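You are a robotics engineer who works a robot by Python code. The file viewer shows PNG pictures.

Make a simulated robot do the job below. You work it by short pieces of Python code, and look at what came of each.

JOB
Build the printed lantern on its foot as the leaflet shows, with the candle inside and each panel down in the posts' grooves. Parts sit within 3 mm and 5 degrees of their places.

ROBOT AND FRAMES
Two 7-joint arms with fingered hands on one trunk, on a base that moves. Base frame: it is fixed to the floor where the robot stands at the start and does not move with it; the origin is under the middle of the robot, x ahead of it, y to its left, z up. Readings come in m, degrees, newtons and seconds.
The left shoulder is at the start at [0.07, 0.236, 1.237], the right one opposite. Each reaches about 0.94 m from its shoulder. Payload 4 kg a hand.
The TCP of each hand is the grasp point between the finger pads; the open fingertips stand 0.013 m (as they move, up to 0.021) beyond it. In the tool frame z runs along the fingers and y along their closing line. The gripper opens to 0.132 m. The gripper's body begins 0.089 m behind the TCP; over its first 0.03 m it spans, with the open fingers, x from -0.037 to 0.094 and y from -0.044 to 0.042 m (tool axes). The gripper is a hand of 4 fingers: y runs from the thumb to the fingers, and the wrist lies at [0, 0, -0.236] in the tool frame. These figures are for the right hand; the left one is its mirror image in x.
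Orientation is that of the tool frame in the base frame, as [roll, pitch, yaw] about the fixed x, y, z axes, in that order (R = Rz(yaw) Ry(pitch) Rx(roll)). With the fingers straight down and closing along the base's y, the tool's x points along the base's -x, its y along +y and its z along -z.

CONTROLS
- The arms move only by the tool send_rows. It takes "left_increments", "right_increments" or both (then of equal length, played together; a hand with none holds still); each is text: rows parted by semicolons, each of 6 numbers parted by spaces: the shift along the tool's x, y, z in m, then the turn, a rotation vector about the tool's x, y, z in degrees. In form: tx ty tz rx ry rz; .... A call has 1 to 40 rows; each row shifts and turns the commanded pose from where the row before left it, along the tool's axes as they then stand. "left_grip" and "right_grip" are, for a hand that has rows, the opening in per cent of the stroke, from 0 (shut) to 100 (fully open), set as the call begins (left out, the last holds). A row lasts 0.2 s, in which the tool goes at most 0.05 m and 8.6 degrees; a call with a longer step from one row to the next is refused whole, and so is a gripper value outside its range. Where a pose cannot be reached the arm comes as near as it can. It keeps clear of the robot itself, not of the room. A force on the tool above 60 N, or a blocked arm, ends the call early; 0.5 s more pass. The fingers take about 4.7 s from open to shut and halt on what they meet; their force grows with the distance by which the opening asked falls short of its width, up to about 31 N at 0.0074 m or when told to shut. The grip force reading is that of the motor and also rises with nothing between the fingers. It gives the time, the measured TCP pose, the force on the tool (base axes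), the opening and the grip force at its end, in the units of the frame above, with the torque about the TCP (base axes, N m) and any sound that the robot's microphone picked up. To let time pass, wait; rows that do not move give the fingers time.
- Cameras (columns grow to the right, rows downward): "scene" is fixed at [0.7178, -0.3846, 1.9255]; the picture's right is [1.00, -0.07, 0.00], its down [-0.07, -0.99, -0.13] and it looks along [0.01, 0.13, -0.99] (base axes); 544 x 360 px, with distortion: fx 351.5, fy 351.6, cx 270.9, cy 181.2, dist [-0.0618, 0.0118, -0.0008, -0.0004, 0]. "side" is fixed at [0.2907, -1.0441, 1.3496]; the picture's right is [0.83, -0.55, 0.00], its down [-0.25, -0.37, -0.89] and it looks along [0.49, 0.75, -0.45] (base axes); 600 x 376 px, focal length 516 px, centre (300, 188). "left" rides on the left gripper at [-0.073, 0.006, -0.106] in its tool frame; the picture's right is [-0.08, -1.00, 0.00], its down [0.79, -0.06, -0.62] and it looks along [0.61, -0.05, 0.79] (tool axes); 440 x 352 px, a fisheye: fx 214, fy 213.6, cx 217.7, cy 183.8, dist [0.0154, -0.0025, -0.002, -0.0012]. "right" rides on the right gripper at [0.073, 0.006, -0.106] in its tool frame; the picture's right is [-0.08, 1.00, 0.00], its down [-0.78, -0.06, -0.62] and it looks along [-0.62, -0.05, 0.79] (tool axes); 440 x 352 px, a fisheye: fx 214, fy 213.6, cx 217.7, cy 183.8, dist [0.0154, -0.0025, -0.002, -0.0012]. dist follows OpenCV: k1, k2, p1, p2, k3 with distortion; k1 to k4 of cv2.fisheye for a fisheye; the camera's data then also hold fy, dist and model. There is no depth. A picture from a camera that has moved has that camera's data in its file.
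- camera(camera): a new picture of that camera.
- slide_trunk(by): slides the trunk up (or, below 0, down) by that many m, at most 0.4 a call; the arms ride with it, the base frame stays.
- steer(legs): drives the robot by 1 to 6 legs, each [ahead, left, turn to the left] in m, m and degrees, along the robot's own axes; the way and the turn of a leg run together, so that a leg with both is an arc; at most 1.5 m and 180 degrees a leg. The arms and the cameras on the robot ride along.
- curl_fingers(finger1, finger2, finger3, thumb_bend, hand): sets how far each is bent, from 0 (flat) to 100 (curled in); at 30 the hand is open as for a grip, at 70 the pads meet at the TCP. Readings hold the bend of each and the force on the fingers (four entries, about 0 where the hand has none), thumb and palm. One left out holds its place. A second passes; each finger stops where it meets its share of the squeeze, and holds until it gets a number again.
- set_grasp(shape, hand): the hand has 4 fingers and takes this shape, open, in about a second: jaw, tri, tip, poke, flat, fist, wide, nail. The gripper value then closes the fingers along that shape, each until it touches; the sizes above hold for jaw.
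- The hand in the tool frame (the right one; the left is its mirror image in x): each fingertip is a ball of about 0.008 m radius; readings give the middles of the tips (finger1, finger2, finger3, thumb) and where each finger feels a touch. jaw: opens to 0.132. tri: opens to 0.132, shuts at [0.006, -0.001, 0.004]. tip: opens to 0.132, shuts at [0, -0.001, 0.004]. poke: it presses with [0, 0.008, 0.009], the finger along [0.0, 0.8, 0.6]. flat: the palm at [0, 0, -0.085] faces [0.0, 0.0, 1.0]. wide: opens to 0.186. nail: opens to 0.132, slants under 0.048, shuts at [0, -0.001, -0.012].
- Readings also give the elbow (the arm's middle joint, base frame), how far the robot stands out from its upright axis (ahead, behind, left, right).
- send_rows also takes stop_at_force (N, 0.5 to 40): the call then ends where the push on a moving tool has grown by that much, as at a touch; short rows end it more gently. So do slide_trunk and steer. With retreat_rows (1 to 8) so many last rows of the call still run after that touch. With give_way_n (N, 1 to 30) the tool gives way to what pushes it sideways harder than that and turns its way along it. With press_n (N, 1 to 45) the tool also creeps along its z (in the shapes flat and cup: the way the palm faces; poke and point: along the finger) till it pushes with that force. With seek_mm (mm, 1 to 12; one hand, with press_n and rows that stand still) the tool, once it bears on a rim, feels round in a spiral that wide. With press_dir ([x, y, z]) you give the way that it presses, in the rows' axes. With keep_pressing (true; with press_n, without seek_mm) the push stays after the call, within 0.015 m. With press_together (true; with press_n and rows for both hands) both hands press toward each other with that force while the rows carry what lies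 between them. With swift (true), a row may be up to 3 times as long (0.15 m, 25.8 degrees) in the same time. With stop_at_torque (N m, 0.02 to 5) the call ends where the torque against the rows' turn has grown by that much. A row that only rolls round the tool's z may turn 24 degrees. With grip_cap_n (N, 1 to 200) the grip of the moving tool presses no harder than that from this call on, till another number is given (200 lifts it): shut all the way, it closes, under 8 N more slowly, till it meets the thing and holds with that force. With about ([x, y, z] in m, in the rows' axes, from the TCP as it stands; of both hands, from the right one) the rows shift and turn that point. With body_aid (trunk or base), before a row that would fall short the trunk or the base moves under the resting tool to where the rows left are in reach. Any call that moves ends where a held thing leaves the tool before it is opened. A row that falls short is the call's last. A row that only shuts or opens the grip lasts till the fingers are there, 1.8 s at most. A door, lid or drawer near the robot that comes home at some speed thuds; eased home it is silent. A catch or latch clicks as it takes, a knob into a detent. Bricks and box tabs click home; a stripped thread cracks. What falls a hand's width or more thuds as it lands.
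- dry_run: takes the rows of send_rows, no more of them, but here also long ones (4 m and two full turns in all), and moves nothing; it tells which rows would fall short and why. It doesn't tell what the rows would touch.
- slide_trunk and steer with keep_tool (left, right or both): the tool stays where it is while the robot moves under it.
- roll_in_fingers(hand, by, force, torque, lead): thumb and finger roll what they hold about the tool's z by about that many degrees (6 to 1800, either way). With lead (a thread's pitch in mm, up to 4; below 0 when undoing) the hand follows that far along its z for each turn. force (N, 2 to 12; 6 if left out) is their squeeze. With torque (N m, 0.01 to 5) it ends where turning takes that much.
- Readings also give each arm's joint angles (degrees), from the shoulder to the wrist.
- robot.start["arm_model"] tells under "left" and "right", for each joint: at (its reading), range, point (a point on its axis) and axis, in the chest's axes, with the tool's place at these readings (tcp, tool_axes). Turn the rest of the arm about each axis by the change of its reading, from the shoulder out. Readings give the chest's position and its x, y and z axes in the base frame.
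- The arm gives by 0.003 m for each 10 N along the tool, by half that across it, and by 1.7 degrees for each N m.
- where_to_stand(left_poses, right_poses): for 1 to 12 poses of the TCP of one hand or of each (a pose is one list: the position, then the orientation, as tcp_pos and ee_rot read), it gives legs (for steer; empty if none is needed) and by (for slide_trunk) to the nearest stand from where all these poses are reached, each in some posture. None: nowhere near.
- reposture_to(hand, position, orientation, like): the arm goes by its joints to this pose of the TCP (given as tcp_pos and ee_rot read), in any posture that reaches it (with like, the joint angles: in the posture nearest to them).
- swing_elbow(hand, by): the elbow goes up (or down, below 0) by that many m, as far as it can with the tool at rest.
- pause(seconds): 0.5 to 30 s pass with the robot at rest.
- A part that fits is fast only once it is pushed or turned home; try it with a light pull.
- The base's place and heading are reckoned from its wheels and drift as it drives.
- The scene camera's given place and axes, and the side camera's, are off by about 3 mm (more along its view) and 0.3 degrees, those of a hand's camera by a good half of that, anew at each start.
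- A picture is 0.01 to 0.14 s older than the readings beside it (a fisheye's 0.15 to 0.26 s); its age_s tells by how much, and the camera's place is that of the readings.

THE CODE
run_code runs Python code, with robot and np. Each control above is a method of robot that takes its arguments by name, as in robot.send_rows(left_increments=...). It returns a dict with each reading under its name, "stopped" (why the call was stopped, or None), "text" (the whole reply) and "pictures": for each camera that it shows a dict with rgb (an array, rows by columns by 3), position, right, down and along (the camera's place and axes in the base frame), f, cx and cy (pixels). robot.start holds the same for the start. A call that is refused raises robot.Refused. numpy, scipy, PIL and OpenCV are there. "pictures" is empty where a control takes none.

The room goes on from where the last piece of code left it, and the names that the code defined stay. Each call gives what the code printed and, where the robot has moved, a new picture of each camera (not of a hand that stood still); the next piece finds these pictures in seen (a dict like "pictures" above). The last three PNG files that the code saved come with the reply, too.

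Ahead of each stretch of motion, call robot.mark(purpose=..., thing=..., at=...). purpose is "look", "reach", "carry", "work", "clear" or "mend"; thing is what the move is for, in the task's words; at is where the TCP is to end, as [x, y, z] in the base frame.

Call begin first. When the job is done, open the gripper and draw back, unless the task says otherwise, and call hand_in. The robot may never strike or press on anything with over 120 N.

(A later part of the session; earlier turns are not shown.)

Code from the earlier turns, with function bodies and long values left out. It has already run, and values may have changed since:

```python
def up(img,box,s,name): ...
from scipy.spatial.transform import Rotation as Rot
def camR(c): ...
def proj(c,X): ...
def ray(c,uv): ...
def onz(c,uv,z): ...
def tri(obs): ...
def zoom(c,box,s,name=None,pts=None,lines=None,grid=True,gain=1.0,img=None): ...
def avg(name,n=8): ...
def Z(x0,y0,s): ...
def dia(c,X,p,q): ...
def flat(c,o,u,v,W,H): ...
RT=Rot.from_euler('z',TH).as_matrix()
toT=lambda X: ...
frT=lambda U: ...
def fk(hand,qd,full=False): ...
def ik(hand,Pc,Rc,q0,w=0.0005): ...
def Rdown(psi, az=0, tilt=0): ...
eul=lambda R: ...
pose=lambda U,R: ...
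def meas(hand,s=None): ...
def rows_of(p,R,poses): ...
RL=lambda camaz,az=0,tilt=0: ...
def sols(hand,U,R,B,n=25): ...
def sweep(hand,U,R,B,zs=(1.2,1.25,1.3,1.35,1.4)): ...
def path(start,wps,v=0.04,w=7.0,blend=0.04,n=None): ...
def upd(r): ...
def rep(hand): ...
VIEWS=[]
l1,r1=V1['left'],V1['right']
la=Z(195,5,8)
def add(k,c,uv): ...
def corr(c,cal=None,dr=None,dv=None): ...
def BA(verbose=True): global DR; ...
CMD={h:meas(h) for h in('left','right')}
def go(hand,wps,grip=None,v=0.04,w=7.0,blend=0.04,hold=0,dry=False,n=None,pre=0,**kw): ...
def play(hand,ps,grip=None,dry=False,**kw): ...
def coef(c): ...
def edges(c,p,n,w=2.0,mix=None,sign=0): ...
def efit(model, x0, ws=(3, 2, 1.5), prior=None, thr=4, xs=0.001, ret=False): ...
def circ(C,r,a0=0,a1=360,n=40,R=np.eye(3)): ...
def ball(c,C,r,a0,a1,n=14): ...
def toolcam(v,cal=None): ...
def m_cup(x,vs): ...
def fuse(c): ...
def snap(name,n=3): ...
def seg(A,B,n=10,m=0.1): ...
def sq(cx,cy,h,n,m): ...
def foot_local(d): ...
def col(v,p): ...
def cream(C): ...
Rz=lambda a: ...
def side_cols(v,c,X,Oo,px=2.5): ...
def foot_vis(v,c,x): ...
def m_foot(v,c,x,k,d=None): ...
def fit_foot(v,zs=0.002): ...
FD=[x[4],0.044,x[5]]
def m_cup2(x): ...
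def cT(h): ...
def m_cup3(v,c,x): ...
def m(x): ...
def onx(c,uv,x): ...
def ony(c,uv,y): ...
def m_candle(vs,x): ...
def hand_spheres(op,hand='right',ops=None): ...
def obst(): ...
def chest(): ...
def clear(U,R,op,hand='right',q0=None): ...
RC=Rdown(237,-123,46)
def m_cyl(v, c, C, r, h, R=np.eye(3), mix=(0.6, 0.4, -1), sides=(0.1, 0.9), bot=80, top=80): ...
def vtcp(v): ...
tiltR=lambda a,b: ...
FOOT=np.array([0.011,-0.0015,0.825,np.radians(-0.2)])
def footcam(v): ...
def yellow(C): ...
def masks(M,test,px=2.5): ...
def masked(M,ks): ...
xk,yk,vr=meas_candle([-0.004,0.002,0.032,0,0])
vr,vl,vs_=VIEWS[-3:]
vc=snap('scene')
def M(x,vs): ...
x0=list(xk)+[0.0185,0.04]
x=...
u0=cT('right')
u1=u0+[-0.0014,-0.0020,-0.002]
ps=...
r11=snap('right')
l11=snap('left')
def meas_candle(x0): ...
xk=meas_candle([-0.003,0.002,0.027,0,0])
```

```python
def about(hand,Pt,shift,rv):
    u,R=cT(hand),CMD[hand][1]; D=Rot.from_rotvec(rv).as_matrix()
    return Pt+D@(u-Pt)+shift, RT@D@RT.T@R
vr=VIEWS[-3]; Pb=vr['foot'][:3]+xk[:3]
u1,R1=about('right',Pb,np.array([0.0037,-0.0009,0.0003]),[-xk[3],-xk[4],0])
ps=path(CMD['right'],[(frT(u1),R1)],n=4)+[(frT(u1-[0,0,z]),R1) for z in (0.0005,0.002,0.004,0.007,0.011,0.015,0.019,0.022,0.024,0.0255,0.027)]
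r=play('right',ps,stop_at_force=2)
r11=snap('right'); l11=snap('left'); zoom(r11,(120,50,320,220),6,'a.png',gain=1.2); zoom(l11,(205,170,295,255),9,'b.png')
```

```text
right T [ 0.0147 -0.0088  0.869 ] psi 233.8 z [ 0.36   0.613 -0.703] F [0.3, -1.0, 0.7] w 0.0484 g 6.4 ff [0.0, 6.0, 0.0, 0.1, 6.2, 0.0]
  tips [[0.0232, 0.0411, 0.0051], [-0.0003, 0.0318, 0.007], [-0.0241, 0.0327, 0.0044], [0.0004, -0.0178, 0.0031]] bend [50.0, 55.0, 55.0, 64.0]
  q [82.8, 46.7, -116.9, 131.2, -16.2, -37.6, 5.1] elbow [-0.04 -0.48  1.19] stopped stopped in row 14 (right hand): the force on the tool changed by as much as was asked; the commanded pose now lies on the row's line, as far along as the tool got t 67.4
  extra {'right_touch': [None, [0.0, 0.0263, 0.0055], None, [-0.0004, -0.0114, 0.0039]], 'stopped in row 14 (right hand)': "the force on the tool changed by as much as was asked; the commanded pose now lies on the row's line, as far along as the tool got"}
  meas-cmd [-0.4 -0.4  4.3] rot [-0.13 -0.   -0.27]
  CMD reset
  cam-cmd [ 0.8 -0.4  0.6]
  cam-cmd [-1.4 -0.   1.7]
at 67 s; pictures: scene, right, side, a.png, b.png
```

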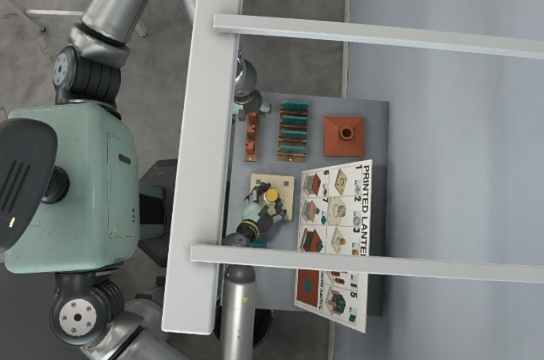

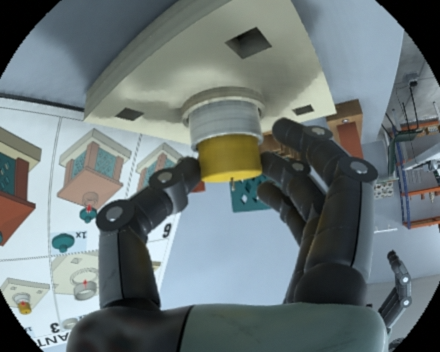

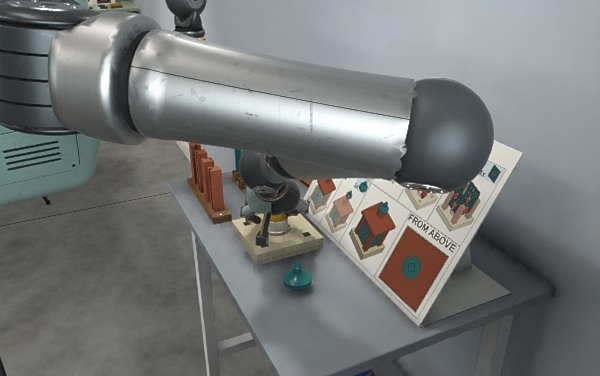

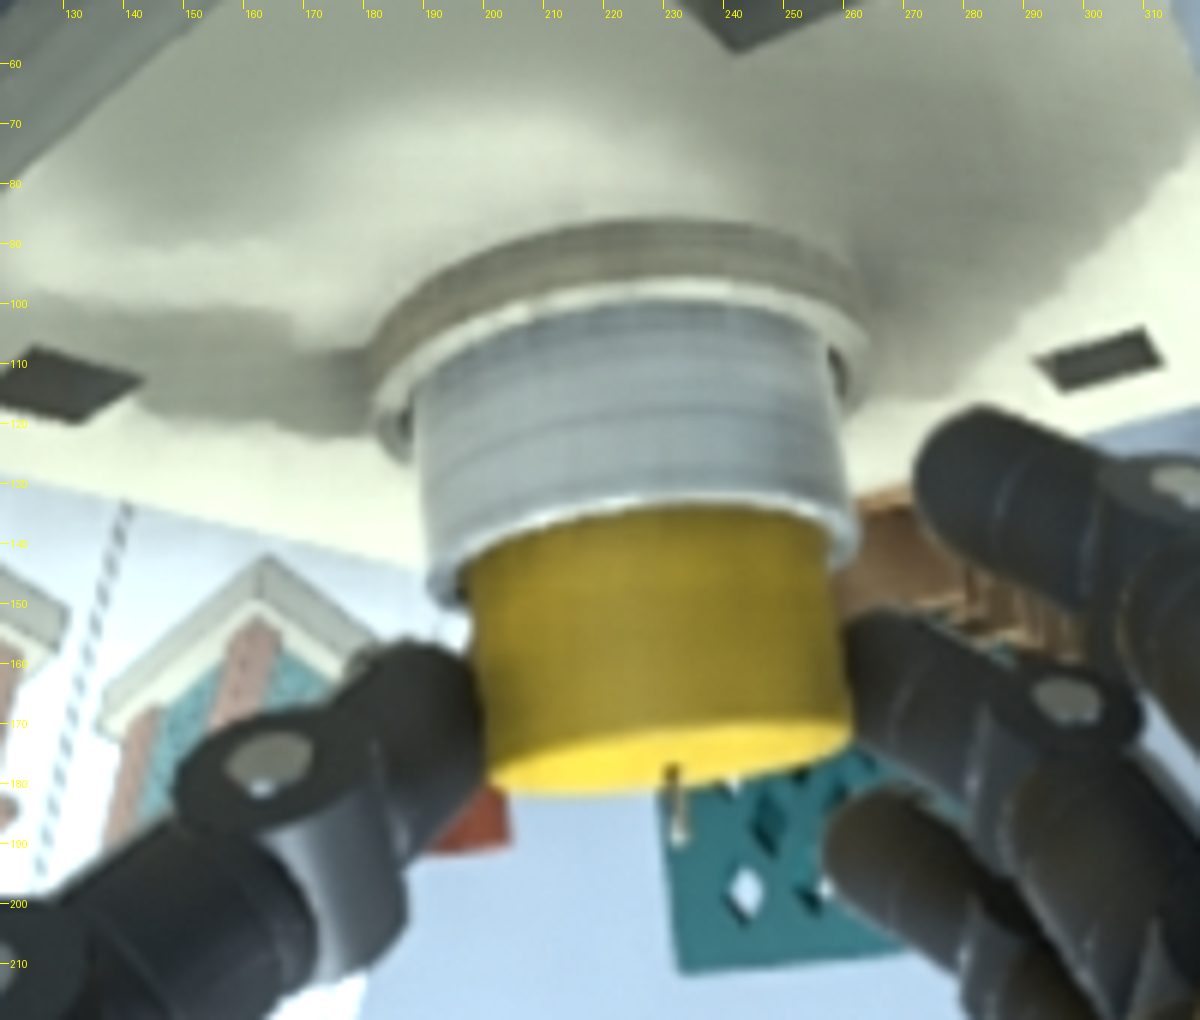

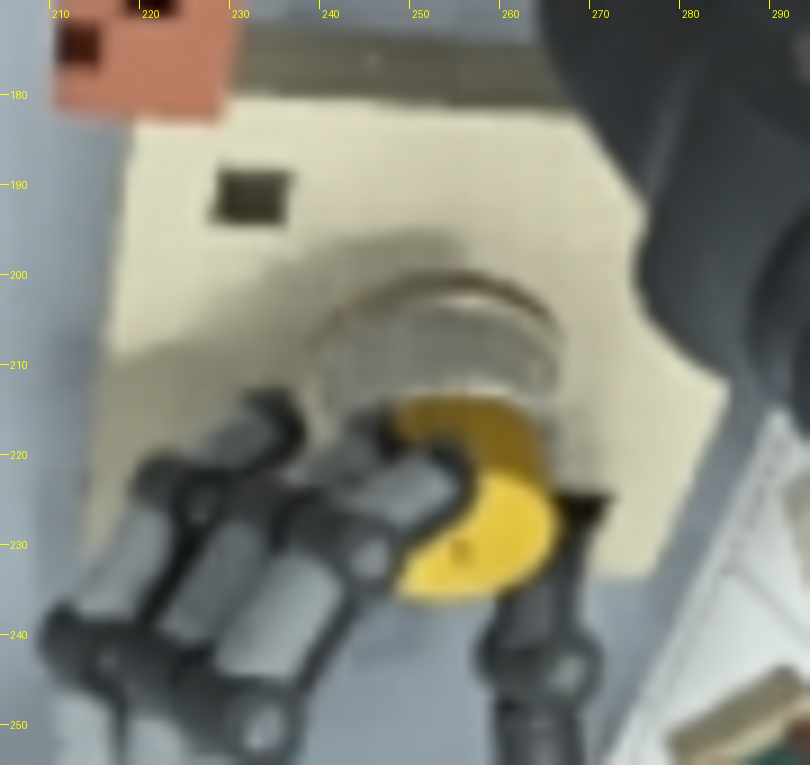

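```python
RP=Rdown(255,-105,40); UP=np.array([-0.02,-0.178,0.893])
robot.mark(purpose='clear',thing='candle',at=[float(x) for x in frT(UP)])
u0=cT('right'); R0=CMD['right'][1]
r=go('right',[(u0+[-0.012,-0.022,0.03],R0),(UP,RP)],grip=0.105,pre=2,v=0.03)
W={k:snap(k) for k in('right','left','side','scene')}
zoom(W['right'],(110,60,330,240),6,'a.png',gain=1.1)
```

```text
right T [-0.0202 -0.1773  0.8931] psi 254.9 z [ 0.164  0.621 -0.766] F [-0.4, -1.3, 0.0] w 0.1074 g 0.1 ff [0.0, 0.0, 0.1, 0.0, 0.0, 0.1]
  tips [[0.0226, 0.061, 0.0054], [-0.0003, 0.0597, 0.0057], [-0.0226, 0.0611, 0.0058], [-0.0001, -0.0621, 0.004]] bend [38.0, 38.0, 38.0, 38.0]
  q [94.2, 81.7, -119.3, 137.1, -33.2, -4.4, -22.3] elbow [-0.21 -0.61  1.22] stopped None t 72.3
  meas-cmd [-0.2  0.7  0.1] rot [0.04 0.15 0.03]
  cam-cmd [1.4 1.3 0.7]
  cam-cmd [-0.9  0.1  1. ]
at 72 s; pictures: scene, right, side, a.png
```

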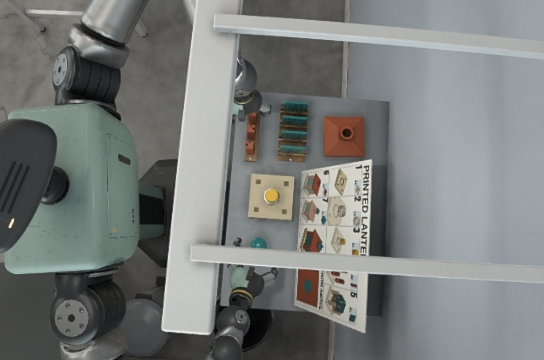

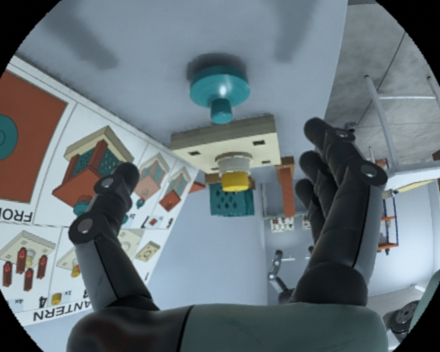

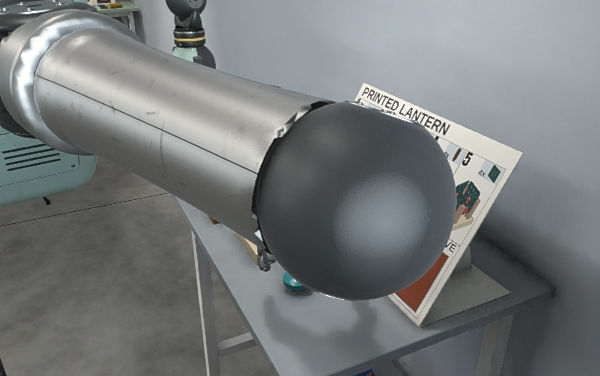

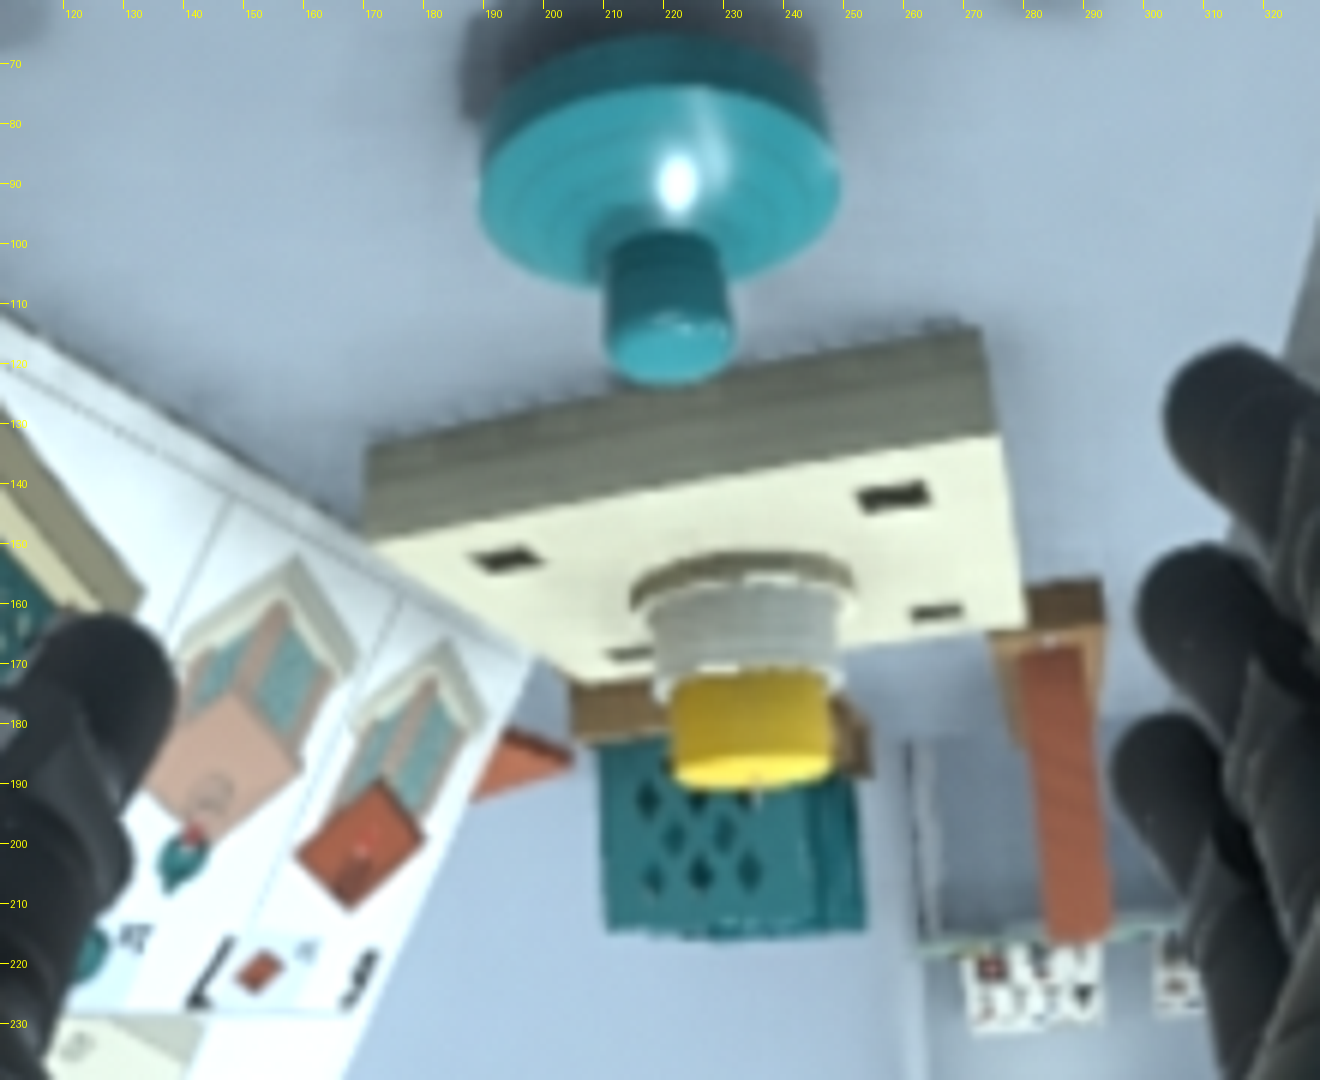

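```python
def post_outline(a,g,d):
    # grooves on local +x and +y
    return np.array([[-a,-a],[a,-a],[a,-g],[a-d,-g],[a-d,g],[a,g],[a,a],[g,a],[g,a-d],[-g,a-d],[-g,a],[-a,a]])
def m_posttop(v,c,C,R,dim):
    Q=post_outline(*dim); Xs=[];Ts=[];Os=[]
    for j in range(12):
        A=np.append(Q[j],0);Bq=np.append(Q[(j+1)%12],0); big=j in(0,11); X,T=seg(A,Bq,10 if big else 3,0.1 if big else 0.3)
        Xs.append(X);Ts.append(T);Os.append(np.cross(T,[0,0,1]))
    return [(v,c,np.vstack(Xs)@R.T+C,np.vstack(Ts)@R.T,dict(out=np.vstack(Os)@R.T))]
PD=[0.011,0.00325,0.006]
PYAW=np.radians([90,0,90,-90]); POST=[]
for v in(l1,W['left']):
    c=corr(v); fit_foot(v)
    def mm(x): return sum([m_posttop(v,c,np.array([x[3*k],x[3*k+1],0.9125]),Rz(PYAW[k]+x[3*k+2]),x[12:15]) for k in range(4)],[])
    c0=onz(corr(l1),[la(216,1363),la(250,1040),la(293,650),la(343,220)],0.9125)
    x,i=efit(mm,list(np.c_[c0[:,:2],np.zeros(4)].ravel())+PD,ws=(2.5,2,1.5)); print(x[:12].reshape(4,3).round(4),x[12:].round(5),i['rms'])
PD=list(x[12:]); POST=x[:12].reshape(4,3)
zoom(c,(195,5,275,190),8,'a.png',pts=np.vstack([m[2] for m in mm(x)]))
cr=footcam(W['right']); print(cr['position'])
tc=toolcam(W['left']); zoom(tc,(110,90,330,240),6,'b.png',gain=1.8,lines=[ball(tc,t,rr,0,360,40)[0] for t,rr in zip(W['left']['tips'],[.0075,.0075,.0075,.009])])
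```

```text
foot [ 0.0113 -0.0031  0.8226] yaw 0.09 rms 0.30 151 [0.12 0.39 0.38 1.97]
[[-0.063   0.1382 -0.0089]
 [-0.0629  0.1876  0.0064]
 [-0.0627  0.2373 -0.0127]
 [-0.0624  0.2871  0.0054]] [0.01106 0.00347 0.00591] 0.19688941490385112
foot [ 0.0104 -0.0014  0.8238] yaw 0.12 rms 0.38 145 [0.13 0.41 0.41 2.12]
[[-0.0641  0.1393  0.007 ]
 [-0.064   0.1889  0.0045]
 [-0.0639  0.2386 -0.0052]
 [-0.0641  0.2884  0.017 ]] [0.01109 0.00349 0.00581] 0.2672759361721494
foot [0.0102 0.0012 0.8243] yaw 0.04 rms 0.24 171 [0.08 0.35 0.13 1.49]
[-0.06751017 -0.2964422   0.10390307]
at 72 s; pictures: a.png, b.png
```

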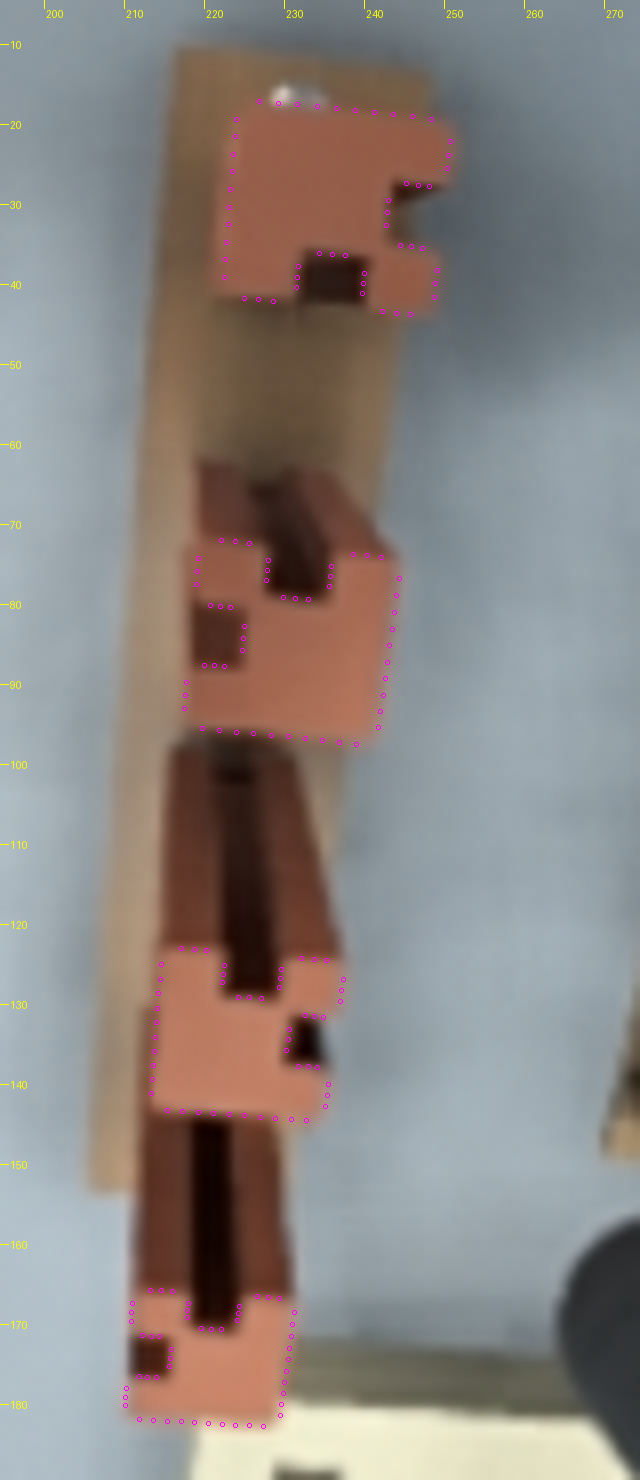

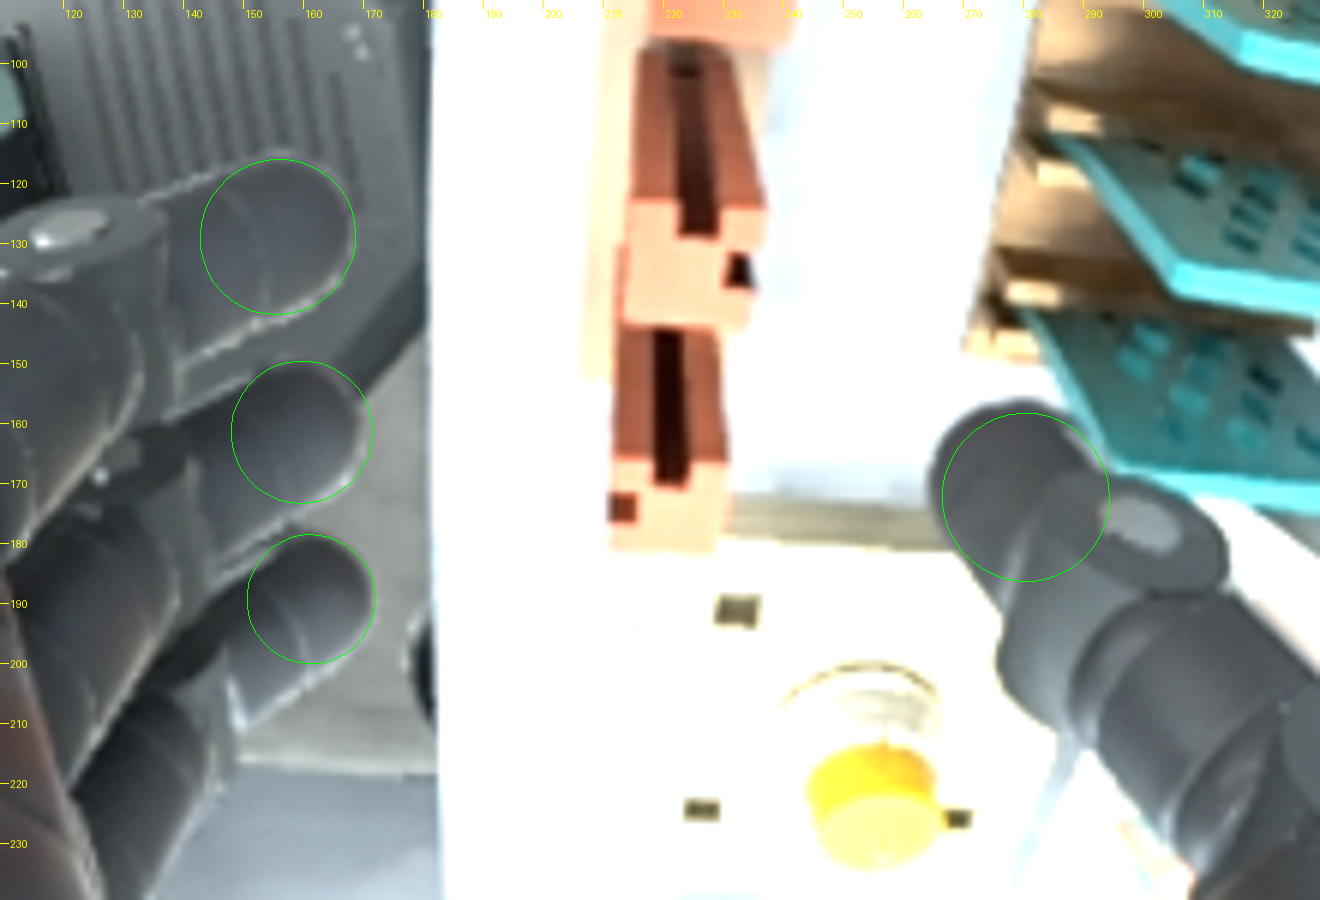

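```python
PD=[0.01105,0.0035,0.0059]
pt,Rt=vtcp(W['left']); OFF=cT('left')-pt; print(OFF)
RLa=RL(90)
ug=np.array([POST[0,0]-0.0005,POST[0,1],0.8875])+OFF
robot.mark(purpose='reach',thing='first post',at=[float(x) for x in frT(ug)])
r=go('left',[(ug+[0,0,0.065],RLa),(ug,RLa)],grip=0.042,v=0.03,blend=0.03)
def see_top(yaw,z=0.9125,name='a.png',C0=None):
    v=snap('left'); c=corr(v); pt,Rt=vtcp(v)
    x0=[pt[0],pt[1],z,0] if C0 is None else list(C0)+[0]
    x,i=efit(lambda x:m_posttop(v,c,x[:3],Rz(yaw+x[3]),PD),x0,ws=(5,4,2,1.5),prior=lambda x:[(x[2]-z)/0.001])
    print('top',x[:3].round(4),'yaw %.1f'%np.degrees(x[3]),'rms %.2f'%i['rms'],'in tool',((x[:3]-pt)@Rt*1e3).round(1))
    zoom(c,(140,90,300,250),7,name,gain=1.3,pts=m_posttop(v,c,x[:3],Rz(yaw+x[3]),PD)[0][2]); return v,x
v,x=see_top(PYAW[0])
```

```text
[ 0.00066461 -0.00033591 -0.00050048]
left T [-0.0643  0.1378  0.8875] psi 270.3 z [-0.002 -0.    -1.   ] F [0.2, -0.8, -0.3] w 0.0423 g 0.0 ff [0.1, 0.1, 0.0, 0.0, 0.0, 0.0]
  tips [[-0.0227, 0.0292, 0.0047], [-0.0006, 0.0293, 0.0051], [0.0231, 0.029, 0.0049], [0.0008, -0.0306, 0.0035]] bend [57.0, 57.0, 57.0, 57.0]
  q [109.1, 32.3, -120.1, 129.5, -64.8, 0.3, -4.6] elbow [-0.12  0.39  1.32] stopped None t 74.4
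  meas-cmd [-0.3 -1.1  0.5] rot [-0.   0.1  0.3]
  cam-cmd [-0.  -0.3  0.9]
top [-0.0629  0.1378  0.9118] yaw 0.7 rms 0.19 in tool [  0.4  -0.8 -24. ]
at 74 s; pictures: scene, left, side, a.png
```

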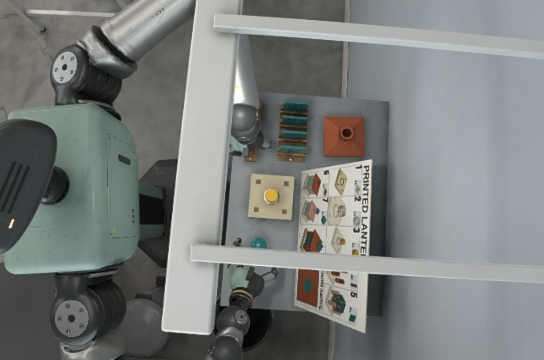

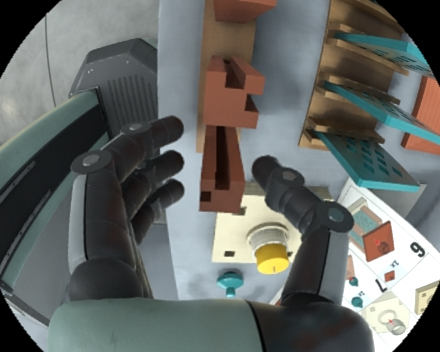

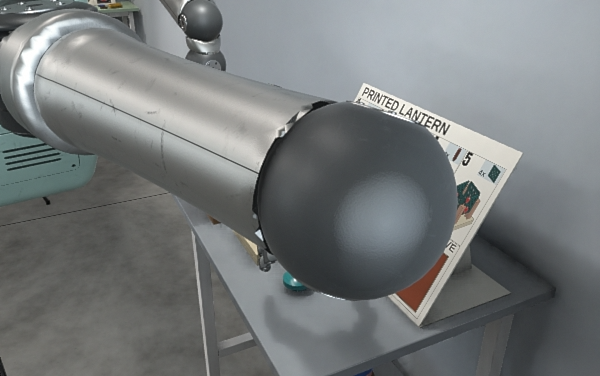

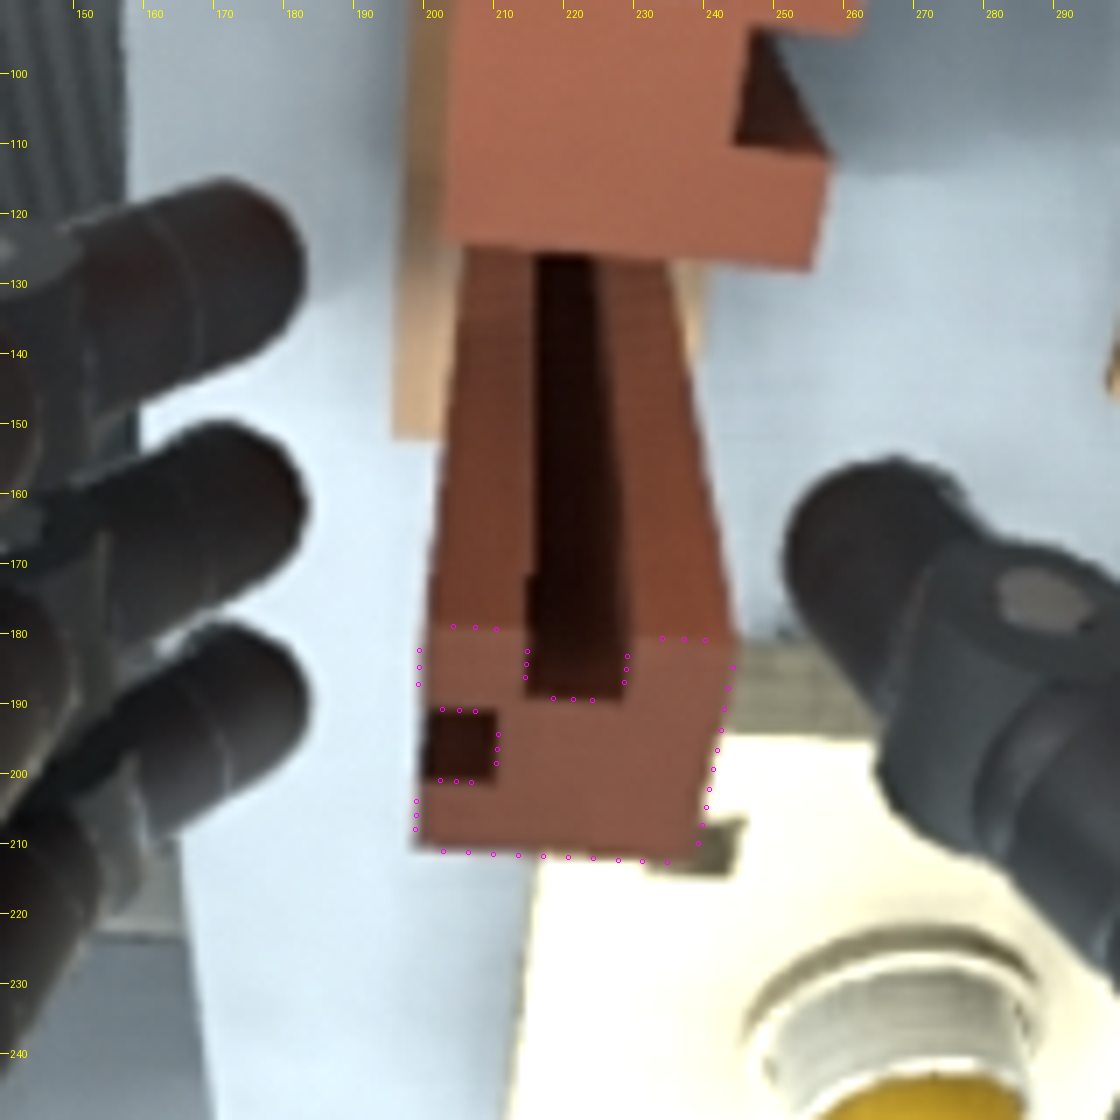

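```python
r=go('left',[],grip=0.012,hold=1,grip_cap_n=14)
v,x=see_top(PYAW[0])
```

```text
left T [-0.0645  0.1379  0.8874] psi 270.3 z [-0.002 -0.    -1.   ] F [-0.2, 0.6, 0.6] w 0.018 g 14.0 ff [0.0, 7.4, 0.1, 0.0, 6.9, 0.1]
  tips [[-0.023, 0.0097, 0.0023], [0.0005, 0.0194, 0.0055], [0.0226, 0.0098, 0.0024], [0.0004, -0.0136, 0.0013]] bend [70.0, 63.0, 70.0, 65.0]
  q [109.1, 32.3, -120.1, 129.5, -64.8, 0.3, -4.6] elbow [-0.12  0.39  1.32] stopped None t 75.9
  extra {'left_mean force': [0.12, 0.16, 0.0], 'left_touch': [None, [-0.001, 0.0148, 0.0053], None, [0.0002, -0.0071, 0.0022]], 'right_mean force': [-0.03, -0.04, 0.1]}
  meas-cmd [-0.6 -1.   0.4] rot [-0.   0.1  0.3]
  cam-cmd [-0.2 -0.3  0.8]
top [-0.0633  0.1376  0.9132] yaw -4.5 rms 0.34 in tool [  0.7  -0.7 -25.6]
at 76 s; pictures: scene, left, side, a.png
```

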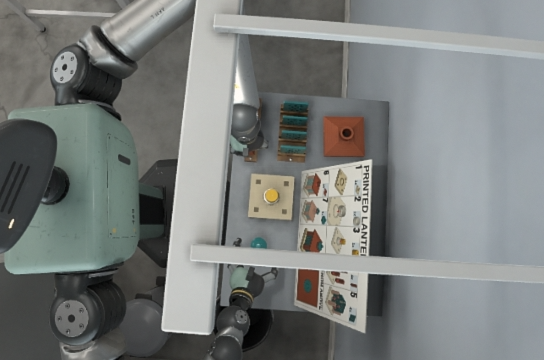

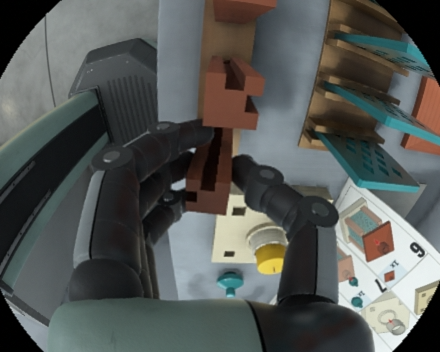

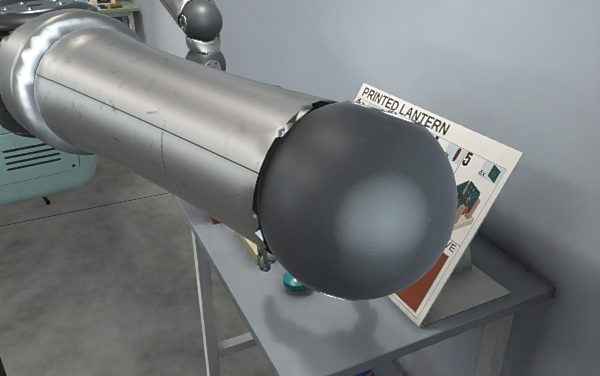

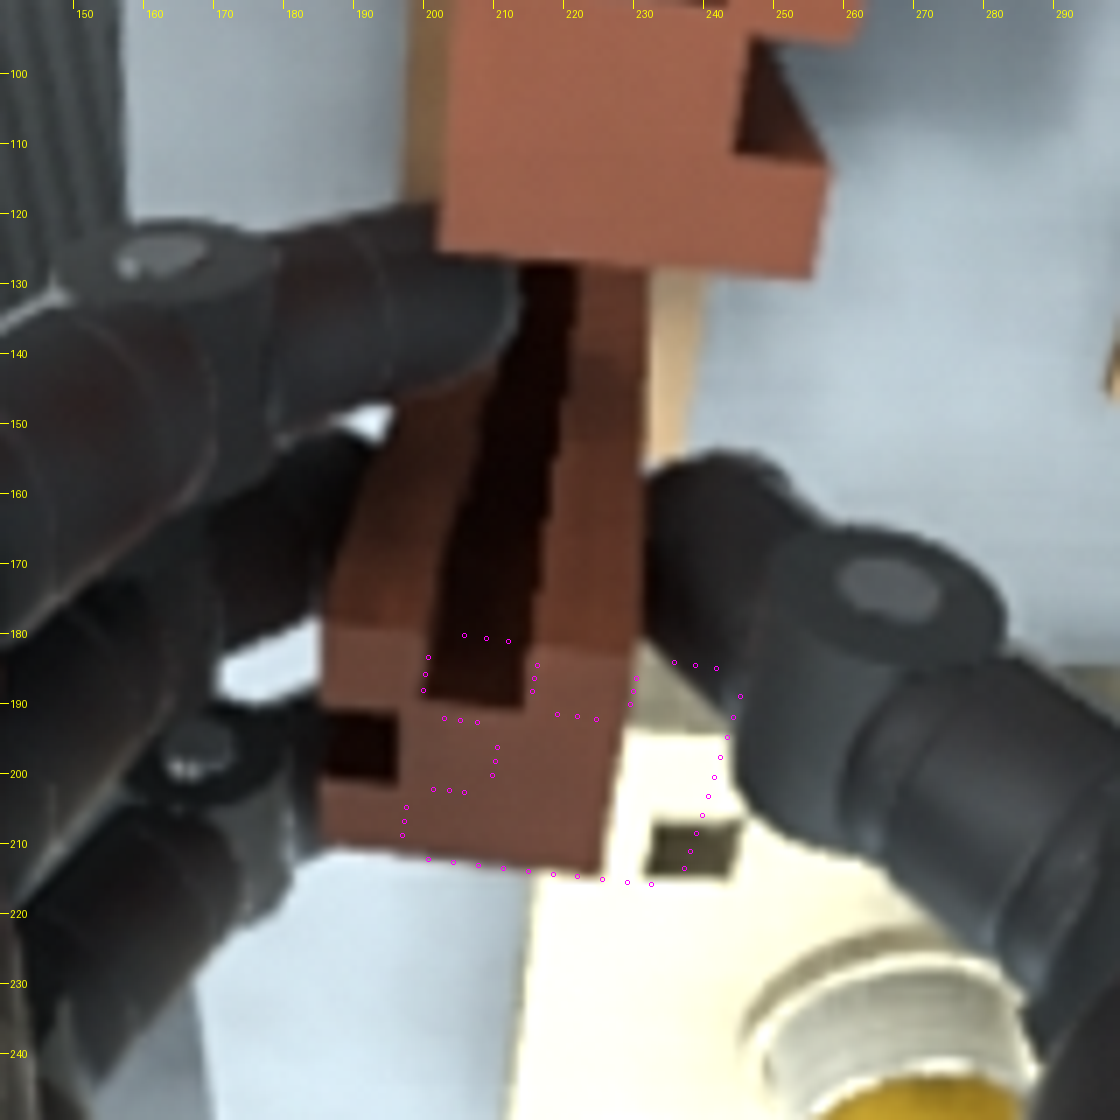

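```python
def red(C): return (C[:,0]>1.32*C[:,1])&(C[:,0]-C[:,1]>14)&((C[:,1]-C[:,2])<0.6*(C[:,0]-C[:,1]))
REDMIX=(1,-1.3,0.3)
PL=0.096
def post_edges(cl,L):
    # cl: camera in the post's frame -> list of (X,T,out,kind)
    a,g,d=PD; E=[]; N=[np.array(n,float) for n in([1,0,0],[0,1,0],[-1,0,0],[0,-1,0])]; vis=[cl@n>a for n in N]; dz=np.array([0,0,1.])
    for j in range(4):
        n,m=N[j],N[(j+1)%4]; cnr=a*(n+m)
        if vis[j]!=vis[(j+1)%4]:
            X,T=seg(cnr,cnr-L*dz,24,0.05); E.append((X,T,np.tile(n+m,(24,1)),'sil'))
        if vis[j]:
            front=(cl@n-a)/np.linalg.norm(cl[:2])>0.5
            if front:
                parts=[(-a,a,8)] if j>1 else [(-a,-g,4),(g,a,4)]
                for s0,s1,k in parts:
                    X,T=seg(a*n+s0*m-L*dz,a*n+s1*m-L*dz,k,0.2); E.append((X,T,np.tile(-dz,(k,1)),'bot'))
            if j<2 and front:
                for s in(-1,1):
                    X,T=seg(a*n+s*g*m,a*n+s*g*m-L*dz,20,0.08); E.append((X,T,np.tile(-s*m,(20,1)),'grv'))
        elif cl[2]<0.05 and cl[2]>0:
            X,T=seg(a*(n-m),a*(n+m),6,0.2); E.append((X,T,np.tile(dz,(6,1)),'sil'))
        if vis[j] and cl[2]<=0:
            X,T=seg(a*(n-m),a*(n+m),6,0.2); E.append((X,T,np.tile(dz,(6,1)),'sil'))
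    return E
def postR(x,yaw): return tiltR(x[3],x[4])@Rz(yaw+x[5])
def post_model(vcs,x,yaw,L,px=2.5,bot=True):
    R=postR(x,yaw); items=[]
    for v,c in vcs:
        cl=R.T@(c['position']-x[:3])
        for X,T,Oo,kind in post_edges(cl,L):
            if kind=='bot' and (not bot or v['name']!='left'): continue
            Xw=X@R.T+x[:3]; p=proj(c,Xw); tg=proj(c,Xw+1e-4*T@R.T)-p; n=np.stack([tg[:,1],-tg[:,0]],1); n/=np.linalg.norm(n,axis=1)[:,None]; n*=np.sign(((proj(c,Xw+1e-4*Oo@R.T)-p)*n).sum(1))[:,None]
            ci,co=col(v,p-px*n),col(v,p+px*n)
            if kind=='grv': k=red(ci)&(co.sum(1)<0.75*ci.sum(1)); o=dict(mix=(1,.3,.3),sign=-1,wt=0.6)
            else: k=red(ci)&~red(co); o=dict(mix=REDMIX,sign=-1,thr=2.5)
            if k.any(): items.append((v,c,X[k],T[k],Oo[k],o))
    tops=[(v,c) for v,c in vcs if (R.T@(c['position']-x[:3]))[2]>=0.05]
    def model(y):
        R=postR(y,yaw); s=np.array([1,1,y[6]/L if len(y)>6 else 1])
        return [(v,c,(X*s)@R.T+y[:3],T@R.T,dict(o,out=Oo@R.T)) for v,c,X,T,Oo,o in items]+sum([m_posttop(v,c,y[:3],R,PD) for v,c in tops],[])
    return model
def fit_post(vcs,x0,yaw,stages=((5,(5,4)),(3,(3,2)),(2.5,(1.5,1.5))),prior=None,bot=True):
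    x=np.array(x0,float)
    for px,ws in stages:
        m=post_model(vcs,x,yaw,x[6] if len(x)>6 else PL,px,bot); x,i=efit(m,x,ws=ws,prior=prior)
    L=x[6] if len(x)>6 else PL; R=postR(x,yaw)
    print('post top',(x[:3]*1e3).round(1),'tilt/yaw',np.degrees(x[3:6]).round(1),'L %.1f'%(L*1e3),'shoulder',((x[:3]-L*R[:,2])*1e3).round(1),'rms %.2f'%i['rms'],i['n'],(i['sg']*1e3).round(1))
    return x,m
def show(m,x,v,c,box,s,name,gain=1.3,lines=None): zoom(c,box,s,name,gain=gain,pts=np.vstack([e[2] for e in m(x) if e[0] is v]),lines=lines)
vr=snap('right'); c=corr(v)
x,m=fit_post([(v,c)],[-0.070,0.1378,0.912,0,-0.07,0],PYAW[0],bot=False)
show(m,x,v,c,(140,90,300,250),7,'a.png'); zoom(vr,(240,140,320,240),10,'b.png',gain=1.2)
```

```text
cam-cmd [1.3 1.  0.6]
post top [-70.4 138.  913.2] tilt/yaw [ 1.1 -3.7 -0.7] L 96.0 shoulder [-64.1 139.8 817.4] rms 0.29 92 [0.  0.2 0.2 6.2 2.2 4.7]
at 76 s; pictures: a.png, b.png
```

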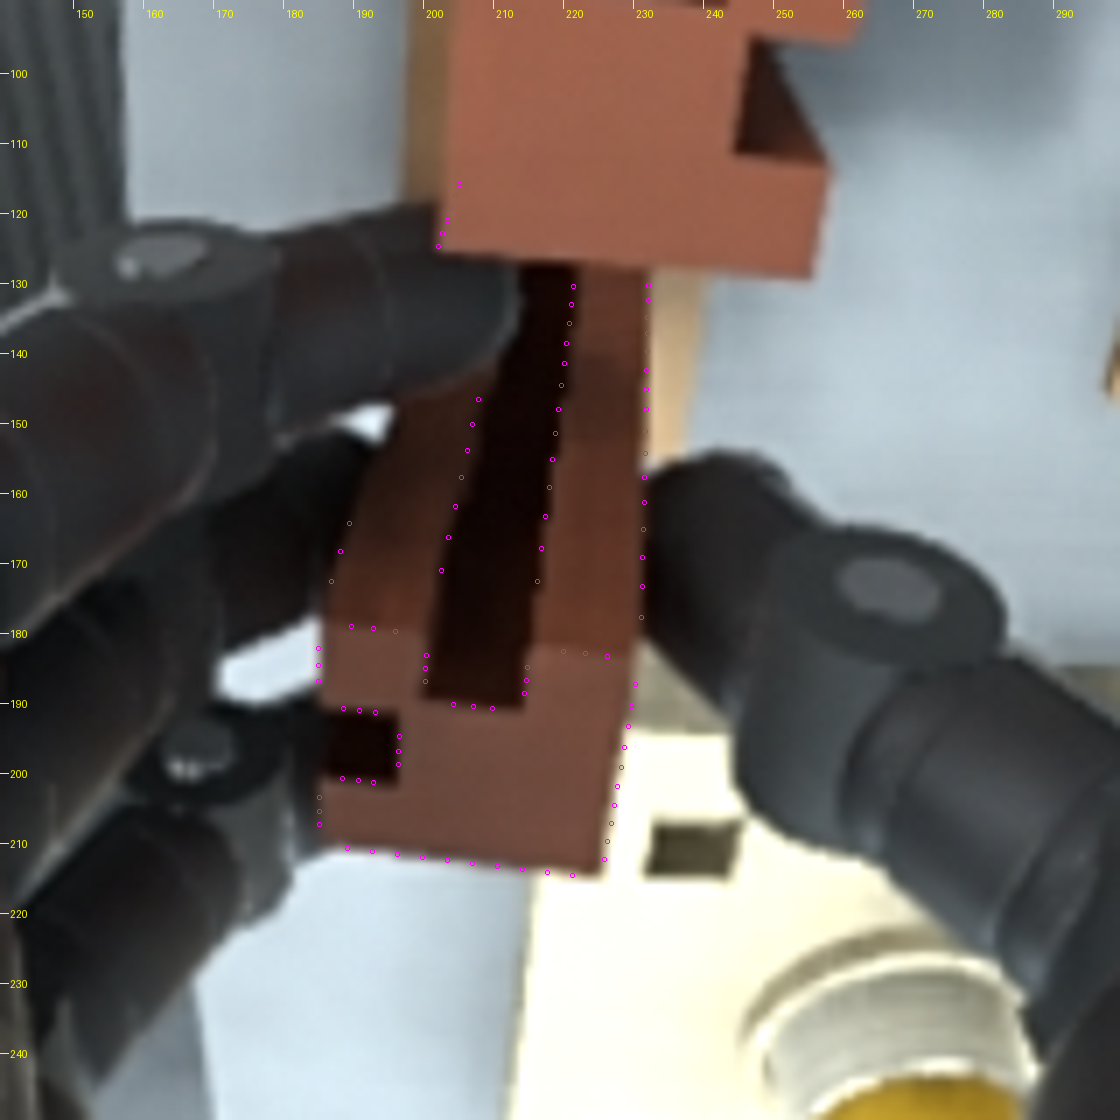

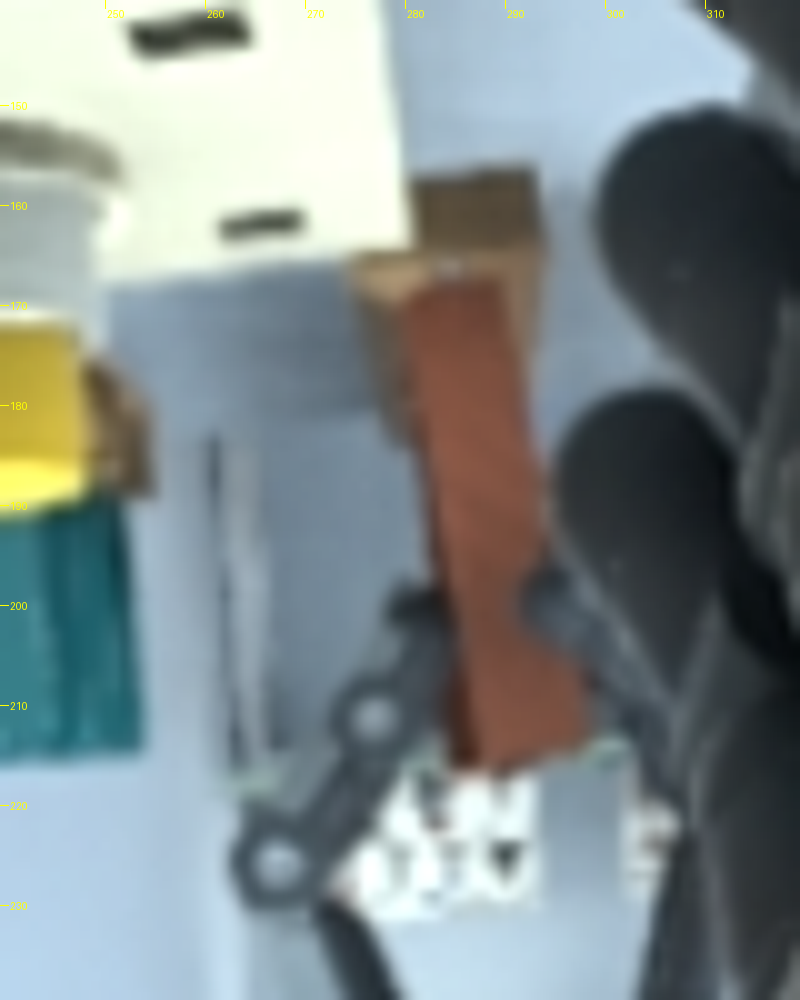

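```python
HOLE={'fr':(1,-1),'nr':(-1,-1),'fl':(1,1),'nl':(-1,1)}
holeT=lambda k:FOOT[:3]+Rz(FOOT[3])@np.array([HOLE[k][0]*FD[1],HOLE[k][1]*FD[1],0])
robot.mark(purpose='carry',thing='first post',at=[float(t) for t in frT(holeT('fr')+[0,0,0.072])])
sh=x[:3]-PL*postR(x,PYAW[0])[:,2]
u1,R1=about('left',sh,np.array([0.0005,0,0.002]),[0,-x[4],0])
ps=path(CMD['left'],[(frT(u1),R1)],n=3)+[(frT(u1+[0,0,z]),R1) for z in (0.003,0.007,0.012,0.017,0.022,0.027,0.032)]
r=play('left',ps,stop_at_force=5)
v=snap('left'); vr=snap('right'); c=corr(v)
x,m=fit_post([(v,c)],list(sh+[0.0005,0,0.034+PL])+[0,0,0],PYAW[0],bot=False)
show(m,x,v,c,(140,70,300,230),7,'a.png'); zoom(vr,(240,140,320,260),10,'b.png',gain=1.2)
```

```text
left T [-0.0597  0.1403  0.9213] psi 270.0 z [-0.058 -0.003 -0.998] F [-0.1, -0.3, -0.9] w 0.0129 g 4.9 ff [0.1, 4.1, 0.0, 0.1, 3.7, 0.1]
  tips [[-0.023, 0.0109, 0.0039], [-0.0001, 0.0186, 0.0058], [0.023, 0.0108, 0.0038], [-0.0005, -0.0175, 0.0042]] bend [68.0, 64.0, 68.0, 66.0]
  q [112.6, 33.0, -117.2, 127.5, -67.5, 9.5, -6.9] elbow [-0.13  0.39  1.34] stopped None t 78.4
  extra {'left_touch': [None, [0.0002, 0.0134, 0.0062], None, [0.0001, -0.0091, 0.0041]]}
  meas-cmd [-0.7  1.4  0.5] rot [-0.2  -0.42  0.  ]
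  cam-cmd [-1.1  1.9  1.5]
  cam-cmd [1.3 0.9 0.5]
post top [-61.7 139.6 946. ] tilt/yaw [ 0.   1.9 -0.3] L 96.0 shoulder [-64.9 139.6 850.1] rms 0.25 113 [0.  0.2 0.2 4.9 1.4 5. ]
at 78 s; pictures: scene, left, side, a.png, b.png
```

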